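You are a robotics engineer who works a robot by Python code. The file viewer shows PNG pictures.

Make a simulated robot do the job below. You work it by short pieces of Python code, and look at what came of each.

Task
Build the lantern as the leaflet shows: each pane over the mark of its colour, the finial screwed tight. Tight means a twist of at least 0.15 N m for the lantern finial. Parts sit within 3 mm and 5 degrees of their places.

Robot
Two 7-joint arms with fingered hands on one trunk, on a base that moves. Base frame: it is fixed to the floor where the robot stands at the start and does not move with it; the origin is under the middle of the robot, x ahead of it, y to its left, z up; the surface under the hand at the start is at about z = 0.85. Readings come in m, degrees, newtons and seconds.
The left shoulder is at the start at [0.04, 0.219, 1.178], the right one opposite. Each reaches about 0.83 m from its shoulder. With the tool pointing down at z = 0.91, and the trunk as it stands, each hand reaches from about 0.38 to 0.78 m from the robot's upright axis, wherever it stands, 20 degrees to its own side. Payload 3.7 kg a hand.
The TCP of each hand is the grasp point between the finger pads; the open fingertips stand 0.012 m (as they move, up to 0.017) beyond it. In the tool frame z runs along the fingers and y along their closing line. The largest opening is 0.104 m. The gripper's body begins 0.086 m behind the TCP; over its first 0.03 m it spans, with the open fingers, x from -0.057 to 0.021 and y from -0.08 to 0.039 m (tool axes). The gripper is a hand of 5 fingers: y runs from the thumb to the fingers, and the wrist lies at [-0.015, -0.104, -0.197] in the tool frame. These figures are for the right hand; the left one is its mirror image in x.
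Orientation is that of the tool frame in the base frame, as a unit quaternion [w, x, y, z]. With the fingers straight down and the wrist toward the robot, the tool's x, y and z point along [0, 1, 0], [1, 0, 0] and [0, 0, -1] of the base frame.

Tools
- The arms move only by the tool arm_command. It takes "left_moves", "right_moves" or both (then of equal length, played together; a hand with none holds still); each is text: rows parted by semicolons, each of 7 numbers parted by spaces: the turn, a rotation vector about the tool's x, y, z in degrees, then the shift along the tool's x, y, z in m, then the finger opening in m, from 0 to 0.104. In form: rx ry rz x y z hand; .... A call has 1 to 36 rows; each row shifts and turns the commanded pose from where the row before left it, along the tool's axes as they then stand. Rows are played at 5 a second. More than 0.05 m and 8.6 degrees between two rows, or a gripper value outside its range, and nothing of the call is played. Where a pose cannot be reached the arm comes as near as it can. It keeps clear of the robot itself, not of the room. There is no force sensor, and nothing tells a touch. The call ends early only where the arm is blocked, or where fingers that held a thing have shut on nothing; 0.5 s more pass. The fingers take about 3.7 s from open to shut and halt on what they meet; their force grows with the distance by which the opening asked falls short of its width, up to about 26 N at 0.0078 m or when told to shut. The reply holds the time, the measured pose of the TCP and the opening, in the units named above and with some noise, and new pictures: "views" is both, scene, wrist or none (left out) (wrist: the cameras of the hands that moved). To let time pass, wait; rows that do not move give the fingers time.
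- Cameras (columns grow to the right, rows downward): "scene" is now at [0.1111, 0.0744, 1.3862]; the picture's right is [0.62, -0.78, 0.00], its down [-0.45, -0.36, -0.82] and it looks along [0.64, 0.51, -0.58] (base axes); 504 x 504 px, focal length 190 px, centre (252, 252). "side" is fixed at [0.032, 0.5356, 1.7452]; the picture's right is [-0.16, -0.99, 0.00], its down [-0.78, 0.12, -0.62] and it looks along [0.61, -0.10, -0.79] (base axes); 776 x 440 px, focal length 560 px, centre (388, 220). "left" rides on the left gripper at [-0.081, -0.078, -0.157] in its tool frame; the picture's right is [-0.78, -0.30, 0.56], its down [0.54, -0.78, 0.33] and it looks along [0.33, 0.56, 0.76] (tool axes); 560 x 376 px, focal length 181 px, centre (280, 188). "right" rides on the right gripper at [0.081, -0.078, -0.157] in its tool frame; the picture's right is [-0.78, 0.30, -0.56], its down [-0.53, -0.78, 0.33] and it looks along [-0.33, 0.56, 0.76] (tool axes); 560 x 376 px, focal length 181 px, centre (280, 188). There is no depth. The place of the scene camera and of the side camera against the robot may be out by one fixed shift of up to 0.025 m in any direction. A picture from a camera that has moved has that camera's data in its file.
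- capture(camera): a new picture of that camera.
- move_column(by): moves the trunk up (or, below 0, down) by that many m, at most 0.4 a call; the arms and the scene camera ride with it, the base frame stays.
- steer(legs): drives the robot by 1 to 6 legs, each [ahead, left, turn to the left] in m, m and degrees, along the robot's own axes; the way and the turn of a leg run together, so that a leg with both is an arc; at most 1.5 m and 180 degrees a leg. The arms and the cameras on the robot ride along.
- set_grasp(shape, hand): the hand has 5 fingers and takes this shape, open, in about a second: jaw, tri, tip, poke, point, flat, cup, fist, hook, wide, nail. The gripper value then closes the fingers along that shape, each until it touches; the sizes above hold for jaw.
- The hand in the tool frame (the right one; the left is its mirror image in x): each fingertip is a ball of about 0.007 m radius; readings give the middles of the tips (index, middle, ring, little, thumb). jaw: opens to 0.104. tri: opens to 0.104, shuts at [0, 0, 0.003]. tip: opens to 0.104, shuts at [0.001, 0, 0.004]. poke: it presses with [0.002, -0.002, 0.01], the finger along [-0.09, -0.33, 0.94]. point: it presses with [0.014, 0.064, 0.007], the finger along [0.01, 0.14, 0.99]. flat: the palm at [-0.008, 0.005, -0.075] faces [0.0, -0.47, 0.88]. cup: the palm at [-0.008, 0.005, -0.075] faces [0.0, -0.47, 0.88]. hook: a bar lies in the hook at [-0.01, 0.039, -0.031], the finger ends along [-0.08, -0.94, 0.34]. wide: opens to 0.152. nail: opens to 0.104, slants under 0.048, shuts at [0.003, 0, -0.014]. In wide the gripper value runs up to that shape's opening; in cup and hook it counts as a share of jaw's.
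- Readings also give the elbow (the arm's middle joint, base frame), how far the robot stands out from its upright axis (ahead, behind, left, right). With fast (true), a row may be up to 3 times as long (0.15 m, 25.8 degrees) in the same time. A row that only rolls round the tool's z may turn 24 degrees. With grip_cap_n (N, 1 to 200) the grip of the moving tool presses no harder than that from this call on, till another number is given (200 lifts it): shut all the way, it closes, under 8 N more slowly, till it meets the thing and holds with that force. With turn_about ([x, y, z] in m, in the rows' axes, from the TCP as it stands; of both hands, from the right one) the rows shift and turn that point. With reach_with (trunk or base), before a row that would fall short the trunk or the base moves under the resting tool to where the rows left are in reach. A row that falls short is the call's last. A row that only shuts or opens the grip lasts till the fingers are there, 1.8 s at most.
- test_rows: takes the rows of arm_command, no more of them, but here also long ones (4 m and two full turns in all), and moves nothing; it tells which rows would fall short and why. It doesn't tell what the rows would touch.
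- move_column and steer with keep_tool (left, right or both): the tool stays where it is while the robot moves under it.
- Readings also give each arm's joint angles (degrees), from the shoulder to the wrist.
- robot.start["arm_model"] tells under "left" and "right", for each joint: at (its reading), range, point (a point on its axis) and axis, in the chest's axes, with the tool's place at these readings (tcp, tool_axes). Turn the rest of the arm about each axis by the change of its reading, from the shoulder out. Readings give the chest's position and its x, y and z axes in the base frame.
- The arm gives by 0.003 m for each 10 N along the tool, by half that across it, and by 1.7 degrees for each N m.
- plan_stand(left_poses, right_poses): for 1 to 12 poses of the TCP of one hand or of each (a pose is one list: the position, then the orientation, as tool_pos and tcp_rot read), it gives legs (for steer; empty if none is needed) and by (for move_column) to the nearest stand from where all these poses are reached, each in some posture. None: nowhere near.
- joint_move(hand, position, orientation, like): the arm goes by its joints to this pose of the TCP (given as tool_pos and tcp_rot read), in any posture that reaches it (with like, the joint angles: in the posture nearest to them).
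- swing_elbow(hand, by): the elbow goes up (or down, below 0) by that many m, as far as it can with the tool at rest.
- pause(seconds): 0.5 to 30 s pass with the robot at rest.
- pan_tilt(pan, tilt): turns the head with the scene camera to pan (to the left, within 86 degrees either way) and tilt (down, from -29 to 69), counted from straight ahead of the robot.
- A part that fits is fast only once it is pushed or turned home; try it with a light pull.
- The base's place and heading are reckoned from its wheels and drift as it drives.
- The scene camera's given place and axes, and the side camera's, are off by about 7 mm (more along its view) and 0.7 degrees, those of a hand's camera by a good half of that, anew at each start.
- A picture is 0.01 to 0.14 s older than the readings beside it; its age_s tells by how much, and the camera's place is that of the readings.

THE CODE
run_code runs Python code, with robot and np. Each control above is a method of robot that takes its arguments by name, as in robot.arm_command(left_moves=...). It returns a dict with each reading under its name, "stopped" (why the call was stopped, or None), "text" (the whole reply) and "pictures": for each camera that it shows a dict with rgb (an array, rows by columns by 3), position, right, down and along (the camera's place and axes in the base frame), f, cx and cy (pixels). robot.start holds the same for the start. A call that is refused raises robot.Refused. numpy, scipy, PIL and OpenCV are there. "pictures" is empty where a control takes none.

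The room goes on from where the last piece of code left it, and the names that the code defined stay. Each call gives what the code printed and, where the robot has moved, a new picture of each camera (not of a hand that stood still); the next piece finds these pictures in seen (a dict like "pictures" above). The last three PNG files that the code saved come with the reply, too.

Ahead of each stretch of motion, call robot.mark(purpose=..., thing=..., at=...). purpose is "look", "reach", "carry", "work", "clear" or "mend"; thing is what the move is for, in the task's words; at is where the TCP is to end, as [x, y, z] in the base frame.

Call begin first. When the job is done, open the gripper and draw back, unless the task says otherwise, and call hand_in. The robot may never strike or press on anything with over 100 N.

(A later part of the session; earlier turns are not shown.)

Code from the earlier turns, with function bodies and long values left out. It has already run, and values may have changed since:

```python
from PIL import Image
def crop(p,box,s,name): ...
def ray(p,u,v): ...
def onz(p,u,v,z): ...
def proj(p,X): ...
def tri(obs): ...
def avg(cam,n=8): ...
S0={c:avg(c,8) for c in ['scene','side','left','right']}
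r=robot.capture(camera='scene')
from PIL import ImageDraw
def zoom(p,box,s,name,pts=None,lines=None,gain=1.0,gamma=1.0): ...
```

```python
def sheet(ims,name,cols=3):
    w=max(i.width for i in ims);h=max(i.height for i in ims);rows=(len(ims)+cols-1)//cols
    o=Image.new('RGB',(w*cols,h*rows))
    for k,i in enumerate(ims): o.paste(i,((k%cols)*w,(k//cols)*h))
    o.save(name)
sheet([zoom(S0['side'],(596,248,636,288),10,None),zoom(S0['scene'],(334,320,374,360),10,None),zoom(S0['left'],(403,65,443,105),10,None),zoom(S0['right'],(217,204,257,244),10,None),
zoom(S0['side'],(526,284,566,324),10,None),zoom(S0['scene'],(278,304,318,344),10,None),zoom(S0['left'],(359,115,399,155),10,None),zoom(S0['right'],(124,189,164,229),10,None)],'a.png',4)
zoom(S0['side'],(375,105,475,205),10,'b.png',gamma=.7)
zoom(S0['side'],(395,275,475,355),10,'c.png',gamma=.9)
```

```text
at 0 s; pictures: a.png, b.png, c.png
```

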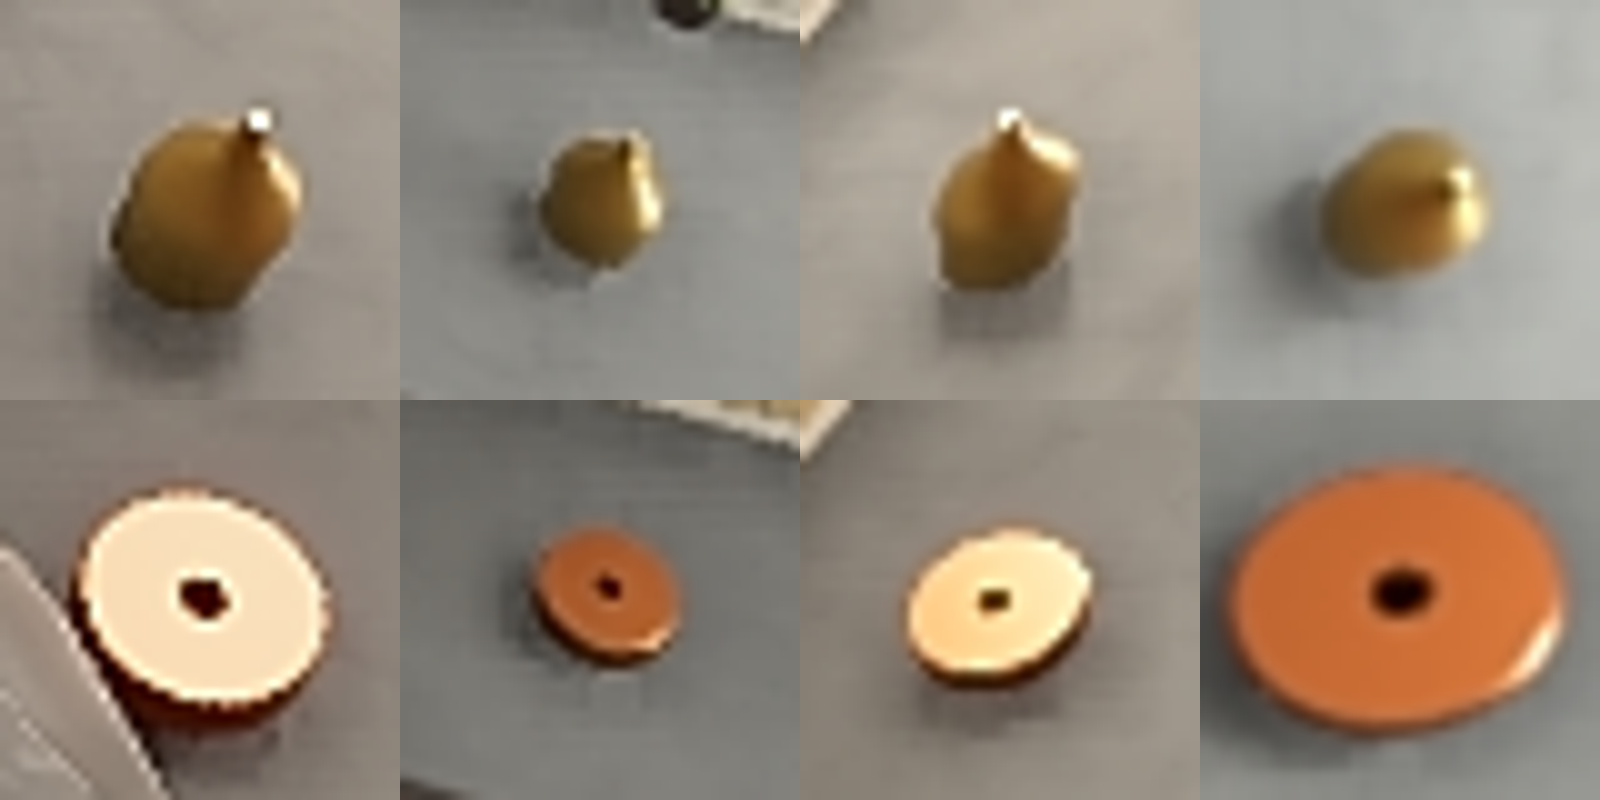

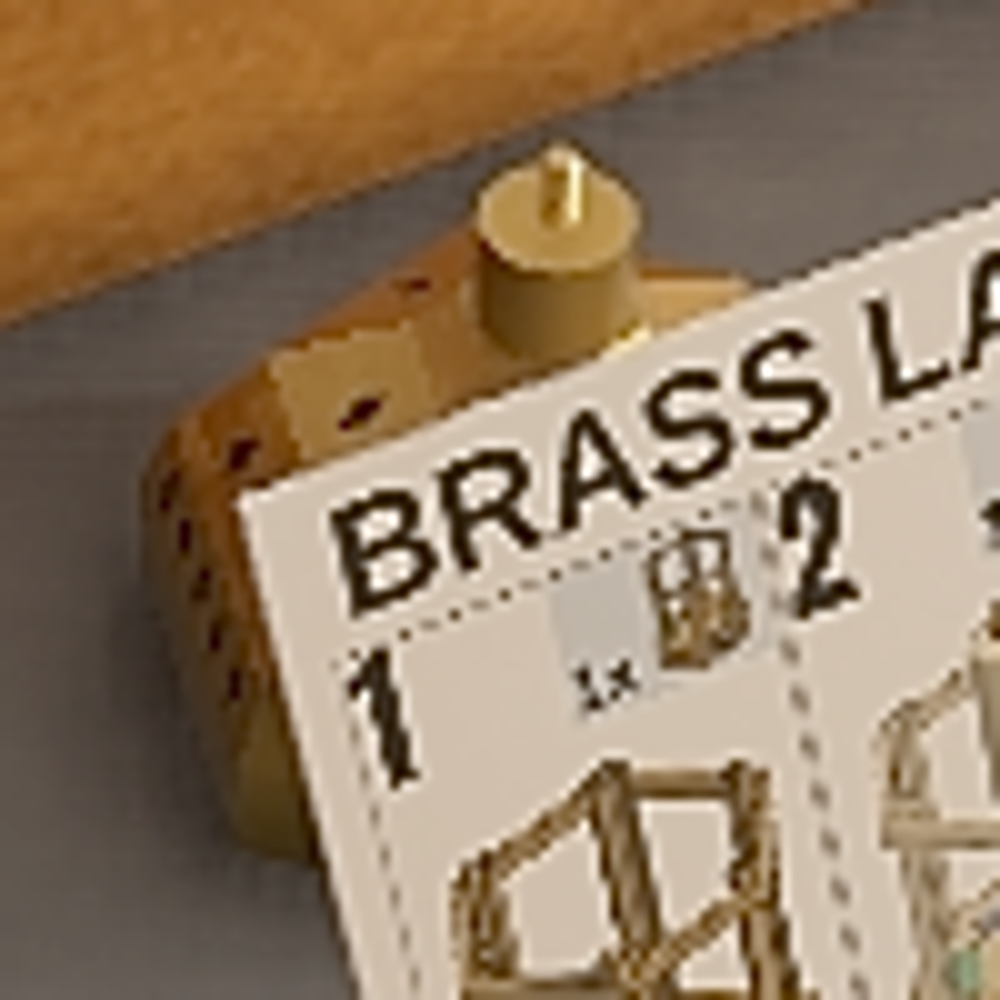

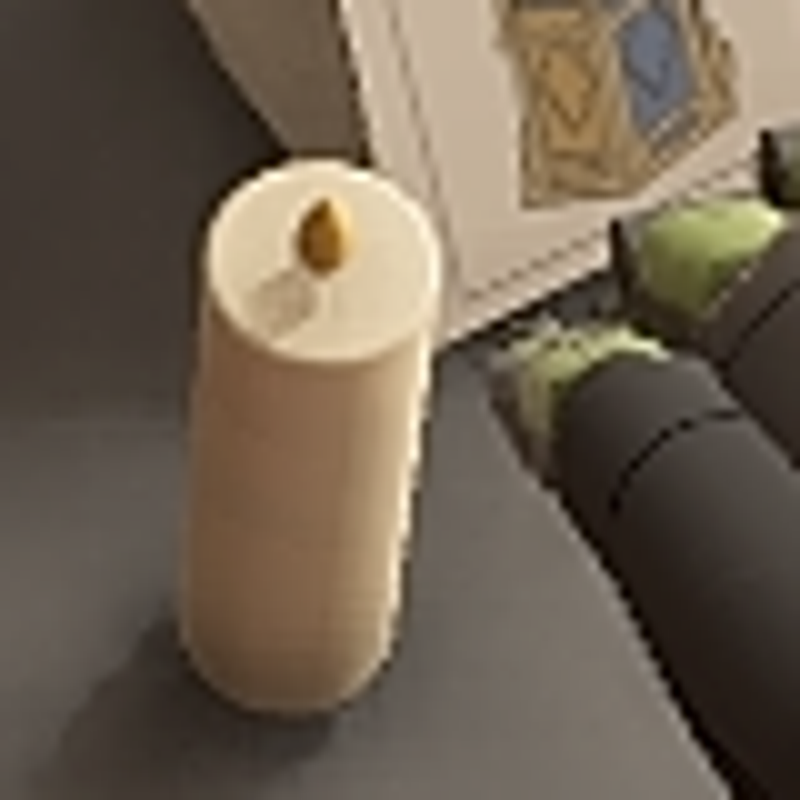

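```python
from scipy.spatial.transform import Rotation as Rot
from scipy.optimize import least_squares
def q2R(q): return Rot.from_quat([q[1],q[2],q[3],q[0]]).as_matrix()
def R2q(R):
    q=Rot.from_matrix(R).as_quat(); return [float(q[3]),float(q[0]),float(q[1]),float(q[2])]
def corr(p,c):
    M=np.stack([p['right'],p['down'],p['along']],1)
    U,_,Vt=np.linalg.svd(M);M=U@Vt
    M2=M@Rot.from_rotvec(c[:3]).as_matrix()
    q=dict(p);q['position']=np.array(p['position'])+M@c[3:6];q['right'],q['down'],q['along']=M2.T
    return q
def Z(box,s): return lambda x,y:(box[0]+x/s,box[1]+y/s)
sb=Z((195,180),6);cb=Z((188,212),13);lc=Z((230,110),8);sa=Z((160,310),8);ca=Z((135,220),15)
O0={
'washer':dict(side=(546.4,303.8),scene=(298.9,322.7),left=(378.5,135.0),right=(144.2,208.2)),
'fintip':dict(side=(621.7,260.3),scene=(357.0,334.5),left=(424.0,77.0),right=(242.6,222.2)),
'candle':dict(side=(427.4,301.2),scene=cb(665,752),left=lc(515,499)),
'flame':dict(side=(427.7,294.5),scene=cb(657,688),left=lc(487,480)),
'lBL':dict(side=(438.5,309.8),scene=cb(872,1040),left=lc(693,486),right=(9.1,126.3)),
'lBR':dict(side=(615.1,222.9),scene=(379.2,324),left=(412,58.6),right=(270.9,194.3)),
'lTL':dict(side=(399,154.5),scene=(269.2,212.2),left=(239.7,102.9)),
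'lTR':dict(side=(380+892/4,60+66/4),right=(1218/3.5,250/3.5)),
'lback':dict(side=(380+23/3.5,140+334/3.5),left=lc(432,292)),
'bgL':dict(side=sb(60,428),scene=cb(190,118)),'bgR':dict(side=sb(288,337),scene=cb(357,138)),
'baL':dict(side=sb(398,291),scene=cb(440,152)),'baR':dict(side=sb(617,204),scene=cb(608,177)),
'bbL':dict(side=sb(716,164),scene=cb(698,202)),'bbR':dict(side=sb(922,83),scene=cb(882,226),left=lc(118,228)),
'fbR':dict(side=sb(377,520),scene=cb(250,228)),
'faL':dict(side=sb(502,501),scene=cb(325,264)),'faR':dict(side=sb(730,408),scene=cb(505,290)),
'fgL':dict(side=sb(834,360),scene=cb(603,316)),'fgR':dict(side=sb(1048,273),scene=cb(797,345),left=lc(203,303)),
'rackT':dict(side=sb(1120,525),scene=cb(822,700),left=lc(420,430)),
'rackB':dict(side=sb(1120,578),scene=cb(822,762),left=lc(449,455)),
'LB':dict(side=sa(978,262),scene=ca(748,395)),'LC':dict(side=sa(998,740),scene=ca(425,548)),
'mg':dict(side=sa(813,571),scene=ca(712,690)),
'baseB':dict(side=sa(1120,550),scene=ca(882,830)),
}
cams=['side','scene','left','right']
names=list(O0)
st=robot.start
def tipw(st,h,i): return np.array(st[h+'_tool_pos'])+q2R(st[h+'_tcp_rot'])@np.array(st[h+'_fingertips'][i])
known=[('side',tipw(st,'right',4),(679.4,254.3),1.5),('side',tipw(st,'right',0),(640.6,194.3),1.5),('scene',tipw(st,'right',4),(240+736/6,200+715/6),1.0)]
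sig=dict(side=[.012]*3+[.016]*3,scene=[.012]*3+[.016]*3,left=[.007]*3+[.004]*3,right=[.007]*3+[.004]*3)
def res(x):
    C={c:corr(S0[c],x[6*i:6*i+6]) for i,c in enumerate(cams)}
    r=[x[6*i:6*i+6]/sig[c] for i,c in enumerate(cams)]
    for j,n in enumerate(names):
        X=x[24+3*j:27+3*j]
        for c,uv in O0[n].items(): r.append((proj(C[c],X)-uv)/0.4)
    for c,X,uv,s in known: r.append((proj(C[c],X)-uv)/s)
    return np.concatenate(r)
x0=np.concatenate([np.zeros(24)]+[tri([(S0[c],*uv) for c,uv in O0[n].items()])[0] for n in names])
so=least_squares(res,x0,loss='soft_l1'); x=so.x
CC={c:x[6*i:6*i+6] for i,c in enumerate(cams)}
C0={c:corr(S0[c],CC[c]) for c in cams}
for c in cams: print(c,np.degrees(CC[c][:3]),C0[c]['position']-S0[c]['position'])
PT={n:x[24+3*j:27+3*j] for j,n in enumerate(names)}
for n in names: print(n,PT[n],[np.round(proj(C0[c],PT[n])-uv,1) for c,uv in O0[n].items()])
for c,X,uv,s in known: print(proj(C0[c],X)-uv,proj(S0[c],X)-uv)
```

```text
side [-0.0959  0.1962 -0.141 ] [0.0021 0.0163 0.0019]
scene [ 0.159  -0.3881 -0.4288] [-0.003   0.0038  0.0095]
left [-0.1651  0.0766  0.0438] [ 0.0014 -0.0015 -0.0013]
right [0.0525 0.008  0.2389] [-0.0012 -0.0001  0.0002]
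washer [0.4836 0.1903 0.8677] [array([ 0.1, -0.1]), array([0. , 0.2]), array([0.1, 0.2]), array([-0.1, -0.1])]
fintip [0.5307 0.0393 0.9016] [array([0.2, 0.3]), array([ 0.3, -0.4]), array([-0. ,  0.2]), array([-0. , -0.2])]
candle [0.4601 0.419  0.9784] [array([-0. , -0.1]), array([-0.3,  0. ]), array([ 0.2, -0. ])]
flame [0.4601 0.4196 0.9982] [array([0. , 0.2]), array([-0. ,  0.3]), array([-0.3, -0.6])]
lBL [0.5039 0.3831 0.8626] [array([-0.2,  0. ]), array([-0.1, -0.6]), array([ 0.2, -0.4]), array([-0. ,  0.2])]
lBR [ 0.6417 -0.0077  0.8641] [array([ 0.1, -0.4]), array([-0.1,  0.3]), array([-0.1, -0.1]), array([-0.2,  0.2])]
lTL [0.648  0.4348 1.1173] [array([-0. ,  0.1]), array([0.1, 0.2]), array([-0.2, -0.1])]
lTR [0.7833 0.0423 1.1188] [array([-0.2,  0.1]), array([0.2, 0. ])]
lback [0.6849 0.4482 0.8573] [array([ 0., -0.]), array([0., 0.])]
bgL [0.5888 0.7588 1.0064] [array([-0. ,  0.1]), array([ 0.3, -0.3])]
bgR [0.6102 0.6985 1.0068] [array([ 0. , -0.1]), array([-0.2,  0.2])]
baL [0.6215 0.6685 1.0068] [array([ 0. , -0.1]), array([-0.2,  0.1])]
baR [0.6406 0.6068 1.0099] [array([ 0. , -0.1]), array([-0.1,  0.1])]
bbL [0.655  0.5785 1.0048] [array([-0.,  0.]), array([ 0., -0.])]
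bbR [0.6747 0.517  1.007 ] [array([ 0. , -0.1]), array([-0.2,  0.3]), array([-0. , -0.1])]
fbR [0.5449 0.6751 1.0083] [array([-0. ,  0.1]), array([ 0.1, -0.1])]
faL [0.5482 0.643  1.0049] [array([-0. ,  0.1]), array([ 0.1, -0.1])]
faR [0.5666 0.581  1.0086] [array([ 0. , -0.1]), array([-0.1,  0.1])]
fgL [0.5811 0.5519 1.0044] [array([-0.,  0.]), array([ 0.1, -0.1])]
fgR [0.5998 0.4902 1.0079] [array([ 0.1, -0.2]), array([-0.1,  0.1]), array([0. , 0.3])]
rackT [0.5926 0.4719 0.886 ] [array([-0. ,  0.2]), array([ 0.3, -0.3]), array([-0. , -0.1])]
rackB [0.5907 0.4722 0.8601] [array([-0. , -0.1]), array([-0. , -0.2]), array([0.3, 0.3])]
LB [0.4104 0.643  1.0049] [array([-0.,  0.]), array([ 0.1, -0.1])]
LC [0.3225 0.6431 1.0059] [array([-0. , -0.2]), array([-0.4,  0.4])]
mg [0.4074 0.6923 0.8886] [array([0. , 0.2]), array([ 0.4, -0.4])]
baseB [0.4138 0.6343 0.8626] [array([-0., -0.]), array([-0.,  0.])]
[-0.2697  0.0758] [-8.297  -0.0746]
[0.0225 1.1679] [-7.5458  0.9284]
[ 0.477  -0.3798] [-1.6818 -5.0266]
at 0 s; pictures: none, as the robot has not moved
```

```python
sd=C0['side']
H=[onz(sd,*sa(*p),1.005) for p in [(555,105),(978,262),(998,740),(76,880),(118,385)]]
for h in H: print(h)
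print('ctr',(H[1]+H[3])/2,(H[2]+H[4])/2)
for z in (0.88,0.888,0.895): print(z,'ring',onz(sd,*sa(680,792),z),'marks',onz(sd,*sa(813,571),z),onz(sd,*sa(562,615),z),onz(sd,*sa(422,851),z))
# table edge
E=[onz(sd,762,234,0.858),onz(sd,580,338,.858),onz(sd,400,436,.858),onz(sd,98,437,.858),onz(sd,60,255,.858),onz(sd,563,68,.858),onz(C0['scene'],103,284,.858)]
for e in E: print('edge',e)
for z in (0.94,0.96,0.98,1.0): print('roof knob',onz(sd,375+55.8,105+21.8,z))
print('candle bottom',onz(sd,395+29,275+61.5,.858))
AM=robot.start['arm_model']
def fk(h,q,full=False):
    m=AM[h];T=np.eye(4);pts=[];axs=[]
    for i in range(7):
        a=np.array(m['axis'][i]);a=a/np.linalg.norm(a);p=np.array(m['point'][i])
        pts.append(T[:3,:3]@p+T[:3,3]);axs.append(T[:3,:3]@a)
        th=np.radians(q[i]-m['at'][i]);K=np.array([[0,-a[2],a[1]],[a[2],0,-a[0]],[-a[1],a[0],0]])
        R=np.eye(3)+np.sin(th)*K+(1-np.cos(th))*K@K
        S=np.eye(4);S[:3,:3]=R;S[:3,3]=p-R@p;T=T@S
    p=T[:3,:3]@np.array(m['tcp'])+T[:3,3];R=T[:3,:3]@np.array(m['tool_axes']).T
    return (p,R,np.array(pts),np.array(axs)) if full else (p,R)
for h in ('left','right'):
    p,R,pts,ax=fk(h,np.zeros(7),True);print(h,p,R,pts,ax,sep='\n')
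```

```text
[0.4538 0.7184 1.005 ]
[0.4104 0.643  1.005 ]
[0.3226 0.6432 1.005 ]
[0.3226 0.7936 1.005 ]
[0.4101 0.7934 1.005 ]
ctr [0.3665 0.7183 1.005 ] [0.3664 0.7183 1.005 ]
0.88 ring [0.3705 0.72   0.88  ] marks [0.4114 0.6937 0.88  ] [0.4099 0.7432 0.88  ] [0.3666 0.7691 0.88  ]
0.888 ring [0.3674 0.7185 0.888 ] marks [0.4079 0.6924 0.888 ] [0.4065 0.7414 0.888 ] [0.3635 0.7671 0.888 ]
0.895 ring [0.3646 0.7171 0.895 ] marks [0.4049 0.6912 0.895 ] [0.4034 0.7399 0.895 ] [0.3608 0.7653 0.895 ]
edge [ 0.5739 -0.2886  0.858 ]
edge [0.4146 0.1511 0.858 ]
edge [0.2994 0.4874 0.858 ]
edge [0.3701 0.9482 0.858 ]
edge [0.7339 1.0741 0.858 ]
edge [ 1.1433 -0.0817  0.858 ]
edge [0.1589 0.8744 0.858 ]
roof knob [0.8913 0.3219 0.94  ]
roof knob [0.87   0.3276 0.96  ]
roof knob [0.8488 0.3333 0.98  ]
roof knob [0.8276 0.339  1.    ]
candle bottom [0.459  0.4178 0.858 ]
left
[ 0.0046  0.2035 -0.8293]
[[-0.      0.7992 -0.6011]
 [ 1.      0.0012  0.0016]
 [ 0.002  -0.6011 -0.7992]]
[[ 0.039   0.1483  0.0009]
 [ 0.0391  0.2168  0.0011]
 [ 0.0391  0.2169 -0.094 ]
 [ 0.0594  0.2174 -0.3161]
 [ 0.0395  0.2176 -0.4098]
 [ 0.0396  0.218  -0.6089]
 [ 0.0397  0.2181 -0.6639]]
[[ 0.     -1.     -0.002 ]
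 [ 1.      0.      0.0009]
 [-0.0009 -0.002   1.    ]
 [ 0.0001 -1.     -0.002 ]
 [-0.0009 -0.002   1.    ]
 [-0.     -1.     -0.002 ]
 [-0.001  -0.002   1.    ]]
right
[ 0.0044 -0.2048 -0.8302]
[[-0.0002  0.7991 -0.6013]
 [ 1.      0.0012  0.0014]
 [ 0.0018 -0.6013 -0.7991]]
[[ 0.039  -0.153   0.0003]
 [ 0.039  -0.2215  0.0002]
 [ 0.0391 -0.2213 -0.095 ]
 [ 0.0592 -0.2208 -0.3171]
 [ 0.0393 -0.2207 -0.4107]
 [ 0.0395 -0.2202 -0.6099]
 [ 0.0395 -0.2201 -0.6649]]
[[ 0.     -1.     -0.002 ]
 [-1.      0.     -0.0008]
 [ 0.0008  0.0019 -1.    ]
 [ 0.0001 -1.     -0.002 ]
 [ 0.0007  0.002  -1.    ]
 [ 0.0002 -1.     -0.0019]
 [ 0.0007  0.0019 -1.    ]]
at 0 s; pictures: none, as the robot has not moved
```

```python
def Rx(a): return Rot.from_euler('x',a,degrees=True).as_matrix()
def Ry(a): return Rot.from_euler('y',a,degrees=True).as_matrix()
def Rz(a): return Rot.from_euler('z',a,degrees=True).as_matrix()
RD=np.array([[0,1,0],[1,0,0],[0,0,-1.]])
def down(yaw): return Rz(yaw)@RD
Z0={}
for h in ('left','right'):
    p,R,pts,ax=fk(h,np.zeros(7),True);U,_,Vt=np.linalg.svd(R);R=U@Vt
    Z0[h]=dict(S=pts[1],R=R,w=R.T@(pts[5]-p),rng=np.array(AM[h]['range']))
    print(Z0[h])
q4s=np.linspace(8,144,400);W4=np.array([np.array([.02,0,-.317])+Ry(-a)@[-.02,0,-.293] for a in q4s]);D4=np.linalg.norm(W4,axis=1)
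SW=np.arange(-30,171,5.)
def ik(h,p,R):
    # p,R in chest frame; returns joints for each swivel, margin, elbow, wrist
    z=Z0[h];w=p+R@z['w']-z['S'];d=np.linalg.norm(w)
    if d>D4[0] or d<D4[-1]: return None
    q4=np.interp(d,D4[::-1],q4s[::-1]);R4=Ry(-q4);w0=np.array([.02,0,-.317])+R4@[-.02,0,-.293];w0/=np.linalg.norm(w0)
    n=w/d;y=np.cross([0,0,1.],n);y/=np.linalg.norm(y)
    A=np.stack([n,y,np.cross(n,y)],1)@np.stack([w0,[0,1,0],np.cross(w0,[0,1,0])],1).T
    sg=1 if h=='left' else -1
    Rs=Rot.from_rotvec(np.outer(np.radians(SW)*sg,n))*Rot.from_matrix(A)
    e=Rs.as_euler('YXZ',degrees=True)
    out=[]
    M=np.einsum('ji,nkj,kl->nil',R4,Rs.as_matrix(),R@z['R'].T)
    f=Rot.from_matrix(M).as_euler('ZYZ',degrees=True)
    wr=lambda a:(a+180)%360-180
    for e_ in (e,np.stack([wr(e[:,0]+180),wr(180-e[:,1]),wr(e[:,2]+180)],1)):
        for f_ in (f,np.stack([wr(f[:,0]+180),-f[:,1],wr(f[:,2]+180)],1)):
            out.append(np.stack([-e_[:,0],sg*e_[:,1],e_[:,2],np.full(len(e),q4),f_[:,0],-f_[:,1],f_[:,2]],1))
    Q=np.array(out)
    mg=np.minimum(Q-z['rng'][:,0],z['rng'][:,1]-Q).min(2)
    return Q,mg,Rs.apply([.02,0,-.317])+z['S'],w+z['S']
import warnings;warnings.filterwarnings('ignore')
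for h in ('left','right'):
    Q,mg,el,w=ik(h,np.array(AM[h]['tcp']),np.array(AM[h]['tool_axes']).T)
    dd=np.abs(Q-AM[h]['at']).max(2);i=np.unravel_index(dd.argmin(),dd.shape);print(h,i,SW[i[1]],Q[i],AM[h]['at'])
zoom(S0['left'],(420,190,560,376),6,'a.png',gamma=.7)
for z in (0.25,0.3,0.35): print(z,onz(C0['left'],440,262,z),onz(C0['right'],125,313,z),onz(C0['scene'],250,469,z))
```

```text
{'S': array([0.0391, 0.2168, 0.0011]), 'R': array([[-0.    ,  0.7992, -0.6011],
       [ 1.    ,  0.0012,  0.0016],
       [ 0.002 , -0.6011, -0.7992]]), 'w': array([ 0.015 , -0.1044, -0.1972]), 'rng': array([[ -66.,  170.],
       [ -23.,  147.],
       [-147.,  147.],
       [   2.,  144.],
       [-164.,  164.],
       [-115.,  115.],
       [-172.,  172.]])}
{'S': array([ 0.039 , -0.2215,  0.0002]), 'R': array([[-0.0002,  0.7991, -0.6013],
       [ 1.    ,  0.0012,  0.0014],
       [ 0.0018, -0.6013, -0.7991]]), 'w': array([-0.0151, -0.1045, -0.1972]), 'rng': array([[ -66.,  170.],
       [ -23.,  147.],
       [-147.,  147.],
       [   2.,  144.],
       [-164.,  164.],
       [-115.,  115.],
       [-172.,  172.]])}
left (np.int64(2), np.int64(21)) 75.0 [ 67.249  120.4425 -24.3994 127.7592 116.3088 -81.4697  21.3987] [66.57, 121.12, -24.41, 127.76, 116.59, -80.63, 21.08]
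right (np.int64(0), np.int64(0)) -30.0 [  43.4891  -50.437     5.6344   96.2911   50.9729 -104.8268    1.1868] [96.84, 9.51, -81.06, 96.29, 60.7, -96.06, 82.86]
0.25 [0.1539 0.2045 0.25  ] [0.2552 0.1112 0.25  ] [0.2005 0.1587 0.25  ]
0.3 [0.1549 0.2094 0.3   ] [0.2632 0.1124 0.3   ] [0.1965 0.1552 0.3   ]
0.35 [0.156  0.2143 0.35  ] [0.2711 0.1135 0.35  ] [0.1924 0.1517 0.35  ]
at 0 s; pictures: a.png
```

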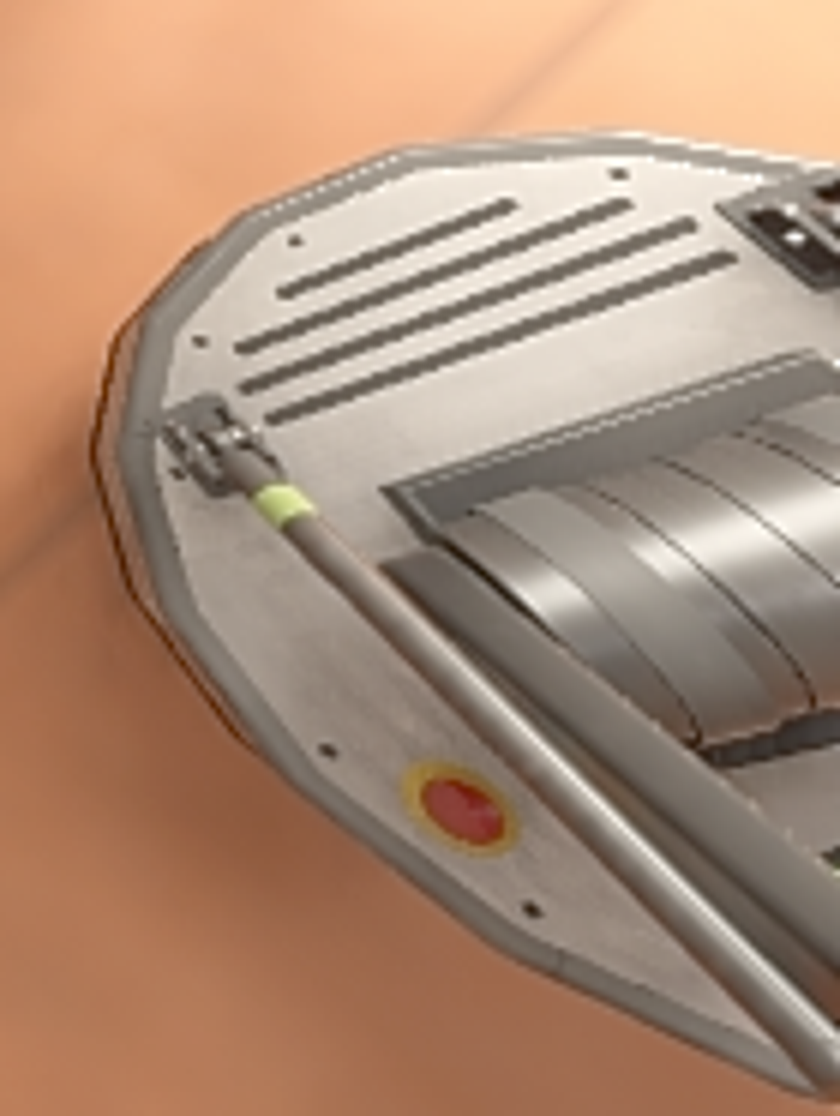

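```python
import inspect
_ik=ik
def ik(h,p,R):
    r=_ik(h,p,R)
    if r is None: return None
    Q,mg,el,w=r
    if h=='right': Q[:,:,2]*=-1
    return Q,mg,el,w
for h in ('left','right'):
    Q,mg,el,w=ik(h,np.array(AM[h]['tcp']),np.array(AM[h]['tool_axes']).T)
    dd=np.abs(Q-AM[h]['at']).max(2);i=np.unravel_index(dd.argmin(),dd.shape);print(h,i,SW[i[1]],Q[i],AM[h]['at'])
TA=19.6;U=Rz(TA)[:,0];V=Rz(TA)[:,1]
def marg(stand,h,p,R,cz=1.178,det=False):
    x,y,hd=stand;Rb=Rz(hd)
    r=ik(h,Rb.T@(np.array(p)-[x,y,cz]),Rb.T@R)
    if r is None: return -99
    Q,mg,el,w=r
    m=np.where(Q[:,:,5]<0,mg,-98);m=np.minimum(m,Q[:,:,3]-20)
    m[:,SW>135]=-97
    if det:
        i=np.unravel_index(m.argmax(),m.shape);return m.max(),SW[i[1]],Q[i].round(0)
    return m.max()
LC=np.array([.3665,.7183,0])
def slot(a,z,r=0.066): return LC+[r*np.cos(np.radians(a)),r*np.sin(np.radians(a)),z]
pan={k:(PT[k+'L']+PT[k+'R'])/2 for k in ['bg','ba','bb','fa','fg']};pan['fb']=2*pan['fa']-pan['fg']
def mm(stand,h,items,cz): return int(min(marg(stand,h,[p[0],p[1],z],down(y),cz) for p,y,zs in items for z in zs))
tasks={
'candle':[(PT['candle'],TA,(.96,1.16)),(LC,TA,(1.0,1.16))],
'amber':[(pan['fa'],TA,(.99,1.16)),(pan['ba'],TA,(.99,1.16)),(slot(30,0),30,(1.02,1.16)),(slot(210,0),30,(1.02,1.16))],
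'blue':[(pan['fb'],TA,(.99,1.16)),(pan['bb'],TA,(.99,1.16)),(slot(90,0),90,(1.02,1.16)),(slot(270,0),90,(1.02,1.16))],
'blueM':[(pan['fb'],TA,(.99,1.16)),(pan['bb'],TA,(.99,1.16)),(slot(90,0),-90,(1.02,1.16)),(slot(270,0),-90,(1.02,1.16))],
'green':[(pan['fg'],TA,(.99,1.16)),(pan['bg'],TA,(.99,1.16)),(slot(-30,0),-30,(1.02,1.16)),(slot(150,0),-30,(1.02,1.16))]}
print(list(tasks))
for hd in (5,20,35):
  for u in (0.12,0.18,0.24):
    for v in (0.3,0.4,0.5):
        s=(*(U*u+V*v)[:2],hd)
        print(hd,u,v,'L',[mm(s,'left',t,1.22) for t in tasks.values()],'R',[mm(s,'right',t,1.22) for t in tasks.values()])
```

```text
left (np.int64(2), np.int64(21)) 75.0 [ 67.249  120.4425 -24.3994 127.7592 116.3088 -81.4697  21.3987] [66.57, 121.12, -24.41, 127.76, 116.59, -80.63, 21.08]
right (np.int64(0), np.int64(0)) -30.0 [  43.4891  -50.437    -5.6344   96.2911   50.9729 -104.8268    1.1868] [96.84, 9.51, -81.06, 96.29, 60.7, -96.06, 82.86]
['candle', 'amber', 'blue', 'blueM', 'green']
5 0.12 0.3 L [10, -99, 10, 16, 23] R [-99, -99, -99, -99, -99]
5 0.12 0.4 L [9, -99, 10, 18, 12] R [-2, -99, -99, -99, -99]
5 0.12 0.5 L [11, 6, -99, -99, 9] R [16, -99, -99, -99, -99]
5 0.18 0.3 L [-99, -99, 6, 18, 12] R [-21, -99, -99, -99, -99]
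5 0.18 0.4 L [-99, -99, 0, 24, 1] R [0, -1, -1, -99, -99]
5 0.18 0.5 L [4, -99, 0, 9, -99] R [17, 16, 17, -99, -7]
5 0.24 0.3 L [-99, -99, -99, 13, 4] R [-20, -20, -18, -99, -99]
5 0.24 0.4 L [-99, -99, 2, 11, -99] R [-1, 0, 3, -99, -28]
5 0.24 0.5 L [-99, -99, -1, 15, -99] R [6, 16, 21, -99, -8]
20 0.12 0.3 L [21, 6, 7, 7, 31] R [-7, -99, -99, -99, -99]
20 0.12 0.4 L [13, 7, -99, -99, 12] R [14, 12, 13, -99, -99]
20 0.12 0.5 L [-7, -99, -99, -99, -99] R [19, 25, 32, -99, 7]
20 0.18 0.3 L [8, -99, 13, 18, 19] R [-4, -6, -4, -99, -99]
20 0.18 0.4 L [8, -99, 8, 8, 10] R [6, 15, 17, -99, -12]
20 0.18 0.5 L [-5, 7, -99, -99, -4] R [7, 16, 24, -99, 6]
20 0.24 0.3 L [-99, -99, 3, 20, 9] R [-6, -4, 0, -99, -99]
20 0.24 0.4 L [-99, -99, -1, 17, -99] R [-99, 11, 19, -99, -13]
20 0.24 0.5 L [-7, -99, -10, -10, -99] R [-99, 8, 11, -8, 3]
35 0.12 0.3 L [15, -99, -99, -99, -99] R [12, 12, 14, -99, -99]
35 0.12 0.4 L [-2, -99, -99, -99, -99] R [7, 31, 32, -99, 3]
35 0.12 0.5 L [-31, -99, -99, -99, -99] R [8, 13, 23, -14, 12]
35 0.18 0.3 L [16, 5, 1, 1, 16] R [2, 13, 17, -99, -99]
35 0.18 0.4 L [-1, 1, -99, -99, -2] R [-99, 24, 21, -99, 3]
35 0.18 0.5 L [-21, -99, -99, -99, -99] R [-99, 5, 11, -6, 11]
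35 0.24 0.3 L [8, -99, 13, 14, 19] R [-99, 7, 18, -99, -25]
35 0.24 0.4 L [-1, -99, -6, -6, 4] R [-99, 19, 11, -99, 0]
35 0.24 0.5 L [-20, -6, -99, -99, -18] R [-99, 0, -99, -1, 2]
at 0 s; pictures: none, as the robot has not moved
```

```python
def ik(h,p,R):
    r=_ik(h,p,R)
    if r is None: return None
    Q,mg,el,w=r
    if h=='right': Q[:,:,2]*=-1;Q[:,:,4]*=-1
    return Q,mg,el,w
h='right'
Q,mg,el,w=ik(h,np.array(AM[h]['tcp']),np.array(AM[h]['tool_axes']).T)
dd=np.abs(Q-AM[h]['at']).max(2);i=np.unravel_index(dd.argmin(),dd.shape);print(h,i,SW[i[1]],Q[i],AM[h]['at'])
del tasks['blueM']
print(list(tasks))
for hd in (0,20,35,50):
  for u in (0.0,0.05,0.10,0.15):
    for v in (0.2,0.3,0.4,0.5,0.6):
        s=(*(U*u+V*v)[:2],hd)
        print(hd,u,v,np.round(s[:2],2),'L',[mm(s,'left',t,1.2) for t in tasks.values()],'R',[mm(s,'right',t,1.2) for t in tasks.values()])
```

```text
right (np.int64(0), np.int64(4)) -10.0 [  47.3412  -36.405   -16.982    96.2911  -34.0016 -115.2681  -10.8866] [96.84, 9.51, -81.06, 96.29, 60.7, -96.06, 82.86]
['candle', 'amber', 'blue', 'green']
0 0.0 0.2 [-0.07  0.19] L [34, -99, -99, -99] R [-99, -99, -99, -99]
0 0.0 0.3 [-0.1   0.28] L [33, -99, -99, -99] R [-99, -99, -99, -99]
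0 0.0 0.4 [-0.13  0.38] L [31, -99, -99, -99] R [-99, -99, -99, -99]
0 0.0 0.5 [-0.17  0.47] L [12, -99, -99, -99] R [-7, -99, -99, -99]
0 0.0 0.6 [-0.2   0.57] L [-99, -99, -99, -99] R [12, -99, -99, -99]
0 0.05 0.2 [-0.02  0.21] L [24, 14, 17, 25] R [-99, -99, -99, -99]
0 0.05 0.3 [-0.05  0.3 ] L [22, 6, 9, 31] R [-99, -99, -99, -99]
0 0.05 0.4 [-0.09  0.39] L [20, 7, -99, 24] R [-99, -99, -99, -99]
0 0.05 0.5 [-0.12  0.49] L [16, -99, -99, -99] R [3, -99, -99, -99]
0 0.05 0.6 [-0.15  0.58] L [-99, -99, -99, -99] R [20, -99, -99, -99]
0 0.1 0.2 [0.03 0.22] L [14, 5, 16, 31] R [-99, -99, -99, -99]
0 0.1 0.3 [-0.01  0.32] L [11, -99, 10, 24] R [-99, -99, -99, -99]
0 0.1 0.4 [-0.04  0.41] L [9, -99, 11, 14] R [-10, -99, -99, -99]
0 0.1 0.5 [-0.07  0.5 ] L [14, 6, -99, 10] R [9, -99, -99, -99]
0 0.1 0.6 [-0.11  0.6 ] L [-99, -99, -99, -99] R [25, -99, -99, -99]
0 0.15 0.2 [0.07 0.24] L [5, -99, 5, 21] R [-99, -99, -99, -99]
0 0.15 0.3 [0.04 0.33] L [1, -99, 9, 16] R [-36, -99, -99, -99]
0 0.15 0.4 [0.01 0.43] L [-99, -99, 4, 4] R [-6, -99, -99, -99]
0 0.15 0.5 [-0.03  0.52] L [5, -99, -1, 0] R [12, -99, -99, -99]
0 0.15 0.6 [-0.06  0.62] L [-7, -4, -99, -99] R [29, -99, -99, -99]
20 0.0 0.2 [-0.07  0.19] L [41, -99, -99, -99] R [-99, -99, -99, -99]
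20 0.0 0.3 [-0.1   0.28] L [25, -99, -99, -99] R [-99, -99, -99, -99]
20 0.0 0.4 [-0.13  0.38] L [4, -99, -99, -99] R [3, -99, -99, -99]
20 0.0 0.5 [-0.17  0.47] L [-99, -99, -99, -99] R [25, -99, -99, -99]
20 0.0 0.6 [-0.2   0.57] L [-99, -99, -99, -99] R [41, -99, -99, -99]
20 0.05 0.2 [-0.02  0.21] L [40, -99, -99, -99] R [-99, -99, -99, -99]
20 0.05 0.3 [-0.05  0.3 ] L [29, -99, -99, -99] R [-99, -99, -99, -99]
20 0.05 0.4 [-0.09  0.39] L [10, -99, -99, -99] R [10, -99, -99, -99]
20 0.05 0.5 [-0.12  0.49] L [-99, -99, -99, -99] R [29, -99, -99, -99]
20 0.05 0.6 [-0.15  0.58] L [-99, -99, -99, -99] R [39, -99, -99, -99]
20 0.1 0.2 [0.03 0.22] L [31, 15, 10, 14] R [-99, -99, -99, -99]
20 0.1 0.3 [-0.01  0.32] L [25, 10, -99, 18] R [-10, -99, -99, -99]
20 0.1 0.4 [-0.04  0.41] L [12, -99, -99, 6] R [13, -99, 9, -99]
20 0.1 0.5 [-0.07  0.5 ] L [-10, -99, -99, -99] R [23, 16, 20, -99]
20 0.1 0.6 [-0.11  0.6 ] L [-99, -99, -99, -99] R [29, 17, 14, 15]
20 0.15 0.2 [0.07 0.24] L [21, 6, 14, 37] R [-99, -99, -99, -99]
20 0.15 0.3 [0.04 0.33] L [14, 0, 14, 25] R [-6, -99, -13, -99]
20 0.15 0.4 [0.01 0.43] L [13, 2, -99, 15] R [12, 13, 15, -99]
20 0.15 0.5 [-0.03  0.52] L [-6, -99, -99, -99] R [12, 20, 30, 6]
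20 0.15 0.6 [-0.06  0.62] L [-99, -99, -99, -99] R [19, 7, 26, 15]
35 0.0 0.2 [-0.07  0.19] L [21, -99, -99, -99] R [-99, -99, -99, -99]
35 0.0 0.3 [-0.1   0.28] L [3, -99, -99, -99] R [0, -99, -99, -99]
35 0.0 0.4 [-0.13  0.38] L [-99, -99, -99, -99] R [28, -99, -99, -99]
35 0.0 0.5 [-0.17  0.47] L [-99, -99, -99, -99] R [33, -99, -99, -99]
35 0.0 0.6 [-0.2   0.57] L [-99, -99, -99, -99] R [35, -99, -99, -99]
35 0.05 0.2 [-0.02  0.21] L [27, -99, -99, -99] R [-99, -99, -99, -99]
35 0.05 0.3 [-0.05  0.3 ] L [10, -99, -99, -99] R [9, -99, -99, -99]
35 0.05 0.4 [-0.09  0.39] L [-11, -99, -99, -99] R [21, 3, 20, -99]
35 0.05 0.5 [-0.12  0.49] L [-99, -99, -99, -99] R [22, 21, 23, 3]
35 0.05 0.6 [-0.15  0.58] L [-99, -99, -99, -99] R [29, 14, 15, 18]
35 0.1 0.2 [0.03 0.22] L [31, -99, -99, -99] R [-99, -99, -99, -99]
35 0.1 0.3 [-0.01  0.32] L [14, -99, -99, -99] R [12, 9, 10, -99]
35 0.1 0.4 [-0.04  0.41] L [-4, -99, -99, -99] R [10, 31, 33, 2]
35 0.1 0.5 [-0.07  0.5 ] L [-99, -99, -99, -99] R [12, 17, 28, 11]
35 0.1 0.6 [-0.11  0.6 ] L [-99, -99, -99, -99] R [19, 4, 25, 16]
35 0.15 0.2 [0.07 0.24] L [33, 14, 1, 8] R [-21, -99, -99, -99]
35 0.15 0.3 [0.04 0.33] L [16, 2, -99, 12] R [6, 12, 15, -99]
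35 0.15 0.4 [0.01 0.43] L [-1, -99, -99, -12] R [0, 27, 27, 2]
35 0.15 0.5 [-0.03  0.52] L [-25, -99, -99, -99] R [2, 9, 17, 10]
35 0.15 0.6 [-0.06  0.62] L [-99, -99, -99, -99] R [9, -99, 14, 13]
50 0.0 0.2 [-0.07  0.19] L [-1, -99, -99, -99] R [-99, -99, -99, -99]
50 0.0 0.3 [-0.1   0.28] L [-99, -99, -99, -99] R [24, -99, -4, -99]
50 0.0 0.4 [-0.13  0.38] L [-99, -99, -99, -99] R [20, 11, 22, -99]
50 0.0 0.5 [-0.17  0.47] L [-99, -99, -99, -99] R [24, 21, 22, 11]
50 0.0 0.6 [-0.2   0.57] L [-99, -99, -99, -99] R [26, 12, 8, 13]
50 0.05 0.2 [-0.02  0.21] L [8, -99, -99, -99] R [3, -99, -99, -99]
50 0.05 0.3 [-0.05  0.3 ] L [-9, -99, -99, -99] R [13, 20, 29, -99]
50 0.05 0.4 [-0.09  0.39] L [-99, -99, -99, -99] R [10, 28, 33, 7]
50 0.05 0.5 [-0.12  0.49] L [-99, -99, -99, -99] R [14, 12, 26, 13]
50 0.05 0.6 [-0.15  0.58] L [-99, -99, -99, -99] R [16, 2, 26, 12]
50 0.1 0.2 [0.03 0.22] L [14, -99, -99, -99] R [9, -3, -99, -99]
50 0.1 0.3 [-0.01  0.32] L [-1, -99, -99, -99] R [4, 31, 34, -4]
50 0.1 0.4 [-0.04  0.41] L [-22, -99, -99, -99] R [0, 21, 23, 6]
50 0.1 0.5 [-0.07  0.5 ] L [-99, -99, -99, -99] R [4, 4, 15, 11]
50 0.1 0.6 [-0.11  0.6 ] L [-99, -99, -99, -99] R [6, -99, 15, 12]
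50 0.15 0.2 [0.07 0.24] L [19, -99, -99, -99] R [7, 11, 15, -99]
50 0.15 0.3 [0.04 0.33] L [2, -99, -99, -99] R [-99, 28, 28, -2]
50 0.15 0.4 [0.01 0.43] L [-16, -99, -99, -99] R [-99, 16, 14, 5]
50 0.15 0.5 [-0.03  0.52] L [-99, -99, -99, -99] R [-99, -99, 5, 7]
50 0.15 0.6 [-0.06  0.62] L [-99, -99, -99, -99] R [-99, -99, 4, 4]
at 0 s; pictures: none, as the robot has not moved
```

```python
h='right'
Q,mg,el,w=ik(h,np.array(AM[h]['tcp']),np.array(AM[h]['tool_axes']).T)
for j in (20,22,23,24): print(SW[j],el[j],Q[:,j])
print(fk(h,Q[0,23]),fk(h,AM[h]['at'],True))
print(fk(h,np.zeros(7),True)[3])
```

```text
70.0 [ 0.3555 -0.2365 -0.0222] [[  84.5385    6.026   -66.8287   96.2911   47.6988 -107.28    -74.6787]
 [  84.5385    6.026   -66.8287   96.2911 -132.3012  107.28    105.3213]
 [ -95.4615  173.974   113.1713   96.2911   47.6988 -107.28    -74.6787]
 [ -95.4615  173.974   113.1713   96.2911 -132.3012  107.28    105.3213]]
80.0 [ 0.3552 -0.2487  0.0129] [[  91.3561    8.3913  -74.6659   96.2911   55.2927 -101.2418  -79.6299]
 [  91.3561    8.3913  -74.6659   96.2911 -124.7073  101.2418  100.3701]
 [ -88.6439  171.6087  105.3341   96.2911   55.2927 -101.2418  -79.6299]
 [ -88.6439  171.6087  105.3341   96.2911 -124.7073  101.2418  100.3701]]
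85.0 [ 0.3536 -0.2529  0.031 ] [[  94.8854    9.2174  -78.6931   96.2911   58.8308  -98.0044  -81.7567]
 [  94.8854    9.2174  -78.6931   96.2911 -121.1692   98.0044   98.2433]
 [ -85.1146  170.7826  101.3069   96.2911   58.8308  -98.0044  -81.7567]
 [ -85.1146  170.7826  101.3069   96.2911 -121.1692   98.0044   98.2433]]
90.0 [ 0.351  -0.2559  0.0492] [[  98.472     9.7948  -82.7724   96.2911   62.2235  -94.6462  -83.6658]
 [  98.472     9.7948  -82.7724   96.2911 -117.7765   94.6462   96.3342]
 [ -81.528   170.2052   97.2276   96.2911   62.2235  -94.6462  -83.6658]
 [ -81.528   170.2052   97.2276   96.2911 -117.7765   94.6462   96.3342]]
(array([ 0.539 ,  0.0085, -0.0662]), array([[-0.2282, -0.2482,  0.9415],
       [-0.9579,  0.2304, -0.1714],
       [-0.1744, -0.9409, -0.2903]])) (array([ 0.4872,  0.0487, -0.1059]), array([[ 0.0004,  1.    ,  0.0007],
       [ 1.    , -0.0004,  0.003 ],
       [ 0.003 ,  0.0007, -1.    ]]), array([[ 0.039 , -0.153 ,  0.0003],
       [ 0.039 , -0.2215,  0.0002],
       [ 0.1322, -0.2372,  0.0114],
       [ 0.3525, -0.2545,  0.0411],
       [ 0.3756, -0.1633,  0.059 ],
       [ 0.3826,  0.0331,  0.0912],
       [ 0.4157,  0.0332,  0.0473]]), array([[ 0.    , -1.    , -0.002 ],
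       [ 0.1199,  0.002 , -0.9928],
       [ 0.9791, -0.1655,  0.1179],
       [-0.1439, -0.1551,  0.9774],
       [ 0.0354,  0.9862,  0.1617],
       [ 0.792 , -0.1264,  0.5973],
       [ 0.6024,  0.0022, -0.7982]]))
[[ 0.     -1.     -0.002 ]
 [-1.      0.     -0.0008]
 [ 0.0008  0.0019 -1.    ]
 [ 0.0001 -1.     -0.002 ]
 [ 0.0007  0.002  -1.    ]
 [ 0.0002 -1.     -0.0019]
 [ 0.0007  0.0019 -1.    ]]
at 0 s; pictures: none, as the robot has not moved
```

```python
def ik(h,p,R):
    r=_ik(h,p,R)
    if r is None: return None
    Q,mg,el,w=r
    if h=='right': Q[:,:,[2,4,6]]*=-1
    return Q,mg,el,w
print('roof base corners',onz(sd,399,189.5,.858),onz(sd,388.5,161,.858))
LE=np.array([PT['lTL']+(PT['lTR']-PT['lTL'])*t+(PT['lBL']-PT['lTL'])*s for t in np.linspace(0,1,21) for s in (0,.15,.3,.5,.75)])
def segd(a,b,P):
    a=np.atleast_2d(a)[:,None];b=np.atleast_2d(b)[:,None];d=b-a
    t=np.clip(((P-a)*d).sum(-1)/(d*d).sum(-1),0,1)
    return np.linalg.norm(a+t[...,None]*d-P,axis=-1).min(1)
def marg2(stand,h,p,R,cz):
    x,y,hd=stand;Rb=Rz(hd);o=np.array([x,y,cz])
    r=ik(h,Rb.T@(np.array(p)-o),Rb.T@R)
    if r is None: return -99,0,0,0
    Q,mg,el,w=r
    m=np.where(Q[:,:,5]<0,mg,-98);m=np.minimum(m,Q[:,:,3]-20).max(0)
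    c=segd(el@Rb.T+o,np.tile(Rb@w+o,(len(el),1)),LE)
    sc=np.minimum(m,(c-0.06)*600);i=sc.argmax()
    return sc[i],m[i],c[i],SW[i]
ROOF=np.array([.849,.333,.968])
tasks['green2']=[(pan['fg'],TA,(.99,1.16)),(pan['bg'],TA,(.99,1.06)),(slot(-30,0),150,(1.02,1.16)),(slot(150,0),150,(1.02,1.16))]
tasks['amber'][1]=(pan['ba'],TA,(.99,1.08));tasks['green'][1]=(pan['bg'],TA,(.99,1.06))
def best(s,h,p,cz,yaws=range(-40,171,15)):
    r=[(marg2(s,h,p,down(y),cz),y) for y in yaws];b=max(r);return (int(b[0][0]),b[1],int(b[0][3]))
for hd in (40,55,70):
  for u in (0.08,0.13,0.18):
    for v in (0.2,0.3,0.4):
        s=(*(U*u+V*v)[:2],hd)
        print(hd,u,v,'R amber,blue,green,green2',[mm(s,'right',tasks[t],1.22) for t in ('amber','blue','green','green2')],'candle',best(s,'right',[.46,.419,.96],1.22),'roof',best(s,'right',ROOF,1.23),'wash',best(s,'right',PT['washer'],1.22),'fin',best(s,'right',PT['fintip']-[0,0,.025],1.22))
```

```text
roof base corners [0.7992 0.4039 0.858 ] [0.8847 0.4127 0.858 ]
40 0.08 0.2 R amber,blue,green,green2 [-99, -99, -99, -99] candle (48, 125, 80) roof (-99, 170, 0) wash (40, 125, 80) fin (37, 80, 115)
40 0.08 0.3 R amber,blue,green,green2 [17, 18, -99, -99] candle (45, 125, 80) roof (-99, 170, 0) wash (44, 125, 95) fin (36, 35, 45)
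40 0.08 0.4 R amber,blue,green,green2 [32, 36, 8, 22] candle (45, 125, 90) roof (-99, 170, 0) wash (34, 65, 55) fin (40, 5, 40)
40 0.13 0.2 R amber,blue,green,green2 [-99, -99, -99, -99] candle (38, 125, 65) roof (4, 50, 135) wash (33, 140, 80) fin (35, 140, 115)
40 0.13 0.3 R amber,blue,green,green2 [20, 23, -99, 14] candle (37, 140, 80) roof (4, -25, 135) wash (36, 125, 115) fin (32, 140, 115)
40 0.13 0.4 R amber,blue,green,green2 [26, 26, 7, 27] candle (37, 140, 90) roof (2, -25, 135) wash (35, 140, 115) fin (35, 5, 40)
40 0.18 0.2 R amber,blue,green,green2 [-5, -1, -99, -99] candle (33, 140, 65) roof (12, -40, 130) wash (26, 155, 75) fin (36, 140, 115)
40 0.18 0.3 R amber,blue,green,green2 [17, 24, -19, 18] candle (27, 140, 65) roof (10, -40, 125) wash (31, 140, 115) fin (35, 140, 120)
40 0.18 0.4 R amber,blue,green,green2 [21, 17, 6, 24] candle (27, 140, 75) roof (9, -40, 125) wash (35, 140, 120) fin (33, 5, 35)
55 0.08 0.2 R amber,blue,green,green2 [13, 9, -99, -99] candle (37, 140, 75) roof (4, -25, 135) wash (35, 140, 115) fin (32, 140, 115)
55 0.08 0.3 R amber,blue,green,green2 [32, 33, 2, 27] candle (37, 140, 80) roof (3, -25, 135) wash (31, 140, 115) fin (31, 20, 35)
55 0.08 0.4 R amber,blue,green,green2 [19, 23, 9, 26] candle (37, 140, 100) roof (0, -10, 140) wash (30, 140, 120) fin (35, -25, 35)
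55 0.13 0.2 R amber,blue,green,green2 [20, 24, -99, -3] candle (31, 140, 65) roof (10, -40, 125) wash (26, 155, 115) fin (31, 155, 120)
55 0.13 0.3 R amber,blue,green,green2 [28, 26, 1, 26] candle (27, 140, 65) roof (8, -40, 120) wash (33, 140, 120) fin (28, 140, 125)
55 0.13 0.4 R amber,blue,green,green2 [14, 13, 8, 23] candle (29, 140, 95) roof (9, -25, 155) wash (29, 140, 125) fin (33, -10, 35)
55 0.18 0.2 R amber,blue,green,green2 [17, 25, -99, 19] candle (26, 155, 65) roof (15, 65, 165) wash (20, 170, 80) fin (28, 155, 140)
55 0.18 0.3 R amber,blue,green,green2 [27, 19, 0, 19] candle (20, 155, 65) roof (15, 65, 170) wash (27, 140, 130) fin (25, 35, 45)
55 0.18 0.4 R amber,blue,green,green2 [10, 4, 6, 13] candle (21, 155, 90) roof (18, -40, 160) wash (26, 155, 130) fin (31, 5, 35)
70 0.08 0.2 R amber,blue,green,green2 [28, 30, -99, 23] candle (32, 140, 70) roof (10, -25, 155) wash (27, 140, 125) fin (25, 50, 45)
70 0.08 0.3 R amber,blue,green,green2 [26, 22, 5, 29] candle (31, 140, 90) roof (10, -25, 170) wash (26, 155, 135) fin (28, 20, 35)
70 0.08 0.4 R amber,blue,green,green2 [7, 12, 7, 26] candle (27, 140, 110) roof (7, -25, 170) wash (26, 35, 35) fin (34, -25, 25)
70 0.13 0.2 R amber,blue,green,green2 [23, 27, -99, 27] candle (26, 155, 65) roof (19, 65, 170) wash (25, 155, 125) fin (21, 65, 50)
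70 0.13 0.3 R amber,blue,green,green2 [22, 14, 4, 18] candle (23, 155, 85) roof (19, -40, 170) wash (22, 155, 145) fin (25, 35, 40)
70 0.13 0.4 R amber,blue,green,green2 [2, 2, 4, 15] candle (25, 155, 115) roof (17, -40, 170) wash (23, 50, 45) fin (30, -25, 20)
70 0.18 0.2 R amber,blue,green,green2 [22, 24, -6, 18] candle (20, 170, 80) roof (23, 65, 170) wash (16, 170, 110) fin (15, 65, 50)
70 0.18 0.3 R amber,blue,green,green2 [18, 6, 3, 8] candle (15, 170, 70) roof (22, -40, 160) wash (20, 170, 150) fin (19, -10, 15)
70 0.18 0.4 R amber,blue,green,green2 [-99, -99, -2, 5] candle (18, 170, 85) roof (21, -40, 170) wash (17, 65, 50) fin (26, 5, 30)
at 0 s; pictures: none, as the robot has not moved
```

```python
out=[]
for hd in (20,28,35,42):
  for u in (0.03,0.06,0.09,0.12):
    for v in (0.45,0.5,0.55,0.6,0.65):
        s=(*(U*u+V*v)[:2],hd)
        m=[mm(s,'right',tasks[t],1.228) for t in ('amber','blue','green')]
        out.append((min(m),m,hd,u,v,np.round(s[:2],3).tolist()))
for o in sorted(out,reverse=True)[:14]: print(o)
r=robot.capture(camera='right');print(r.keys())
A=np.array([np.r_[(p:=robot.capture(camera='right')['pictures']['right'])['position'],p['along']] for i in range(6)]);print(A)
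a=robot.capture(camera='right')['pictures']['right']['rgb'].astype(float);b=robot.capture(camera='right')['pictures']['right']['rgb'].astype(float);print((a-b).std())
import time
```

```text
(17, [17, 33, 17], 28, 0.09, 0.55, [-0.1, 0.548])
(17, [17, 30, 18], 35, 0.06, 0.55, [-0.128, 0.538])
(17, [17, 26, 18], 42, 0.03, 0.55, [-0.156, 0.528])
(16, [23, 16, 17], 28, 0.06, 0.55, [-0.128, 0.538])
(16, [22, 29, 16], 42, 0.03, 0.5, [-0.139, 0.481])
(15, [23, 32, 15], 35, 0.06, 0.5, [-0.111, 0.491])
(15, [17, 31, 15], 42, 0.06, 0.5, [-0.111, 0.491])
(14, [24, 16, 14], 20, 0.09, 0.55, [-0.1, 0.548])
(14, [18, 30, 14], 35, 0.09, 0.5, [-0.083, 0.501])
(13, [30, 29, 13], 42, 0.03, 0.45, [-0.123, 0.434])
(13, [24, 34, 13], 28, 0.09, 0.5, [-0.083, 0.501])
(13, [19, 30, 13], 28, 0.12, 0.5, [-0.055, 0.511])
(13, [18, 33, 13], 20, 0.12, 0.55, [-0.071, 0.558])
(13, [13, 30, 19], 20, 0.12, 0.6, [-0.088, 0.605])
dict_keys(['stopped', 'text', 'taken', 'pictures'])
[[ 0.411   0.1337  1.2268  0.5547 -0.3338 -0.7622]
 [ 0.411   0.1337  1.2268  0.5547 -0.3338 -0.7622]
 [ 0.411   0.1337  1.2268  0.5547 -0.3338 -0.7622]
 [ 0.411   0.1337  1.2268  0.5547 -0.3338 -0.7622]
 [ 0.411   0.1337  1.2268  0.5547 -0.3338 -0.7622]
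 [ 0.411   0.1337  1.2268  0.5547 -0.3338 -0.7622]]
1.42958044405195
at 0 s; pictures: none, as the robot has not moved
```

```python
print('leg',onz(C0['scene'],171,376,0),'bench',onz(C0['scene'],135,327,.45),onz(C0['scene'],10,265,.45))
ST=dict(robot.start)
def upd(r,show=True):
    ST.update({k:v for k,v in r.items() if k!='pictures'})
    if show: print(r['text'])
    return r
def leg_to(x,y,hd):
    x0,y0,h0=ST['robot x, y, heading'];d=Rz(h0).T@[x-x0,y-y0,0];th=np.radians(hd-h0)
    Vm=np.eye(2) if abs(th)<1e-6 else np.array([[np.sin(th),-(1-np.cos(th))],[1-np.cos(th),np.sin(th)]])/th
    a=np.linalg.solve(Vm,d[:2]);return [float(a[0]),float(a[1]),float(hd-h0)]
robot.mark(purpose='reach',thing='candle',at=[0.46,0.419,0.96])
upd(robot.move_column(by=0.05),False)
L=leg_to(-0.108,0.540,28);print(L)
upd(robot.steer(legs=[L]),False)
upd(robot.pan_tilt(pan=-25,tilt=30))
```

```text
leg [0.2057 0.8408 0.    ] bench [0.1848 0.9684 0.45  ] [-0.1832  2.2729  0.45  ]
[0.02576147448385841, 0.556309639003949, 28.0]
time: 7.3
left_tool_pos: [-0.0667, 1.0038, 1.2435]
left_tcp_rot: [0.0, 0.52, 0.854, -0.001]
left_width: 0.1037
left_shape: jaw
left_fingertips: [[-0.0052, 0.0583, 0.0034], [0.0106, 0.0588, 0.0038], [0.0283, 0.0598, 0.0012], [0.0438, 0.0572, -0.019], [0.0003, -0.0588, 0.0013]]
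left_joint angles: [66.9, 121.0, -24.8, 127.9, 116.4, -80.6, 21.1]
left_elbow: [-0.422, 0.932, 1.3088]
right_tool_pos: [0.2989, 0.807, 1.119]
right_tcp_rot: [0.0, 0.521, 0.854, -0.002]
right_width: 0.1037
right_shape: jaw
right_fingertips: [[0.0054, 0.0586, 0.0039], [-0.0106, 0.0597, 0.0043], [-0.0279, 0.059, 0.0004], [-0.0432, 0.0567, -0.0197], [-0.0003, -0.0592, 0.0024]]
right_joint angles: [96.6, 9.5, -81.0, 96.3, 60.5, -96.1, 82.8]
right_elbow: [0.3203, 0.4736, 1.2671]
trunk travel left (down, up): [-0.466, 0.006]
robot x, y, heading: [-0.1111, 0.537, 27.2]
stands out: [0.565, 0.293, 0.573, 0.305]
chest position: [-0.1118, 0.5378, 1.2278]
chest axes: [[0.8889, 0.458, -0.0012], [-0.458, 0.8889, -0.002], [0.0002, 0.0023, 1.0]]
head pan, tilt: [-25.0, 30.0]
at 7 s; pictures: scene, right, left, side
```

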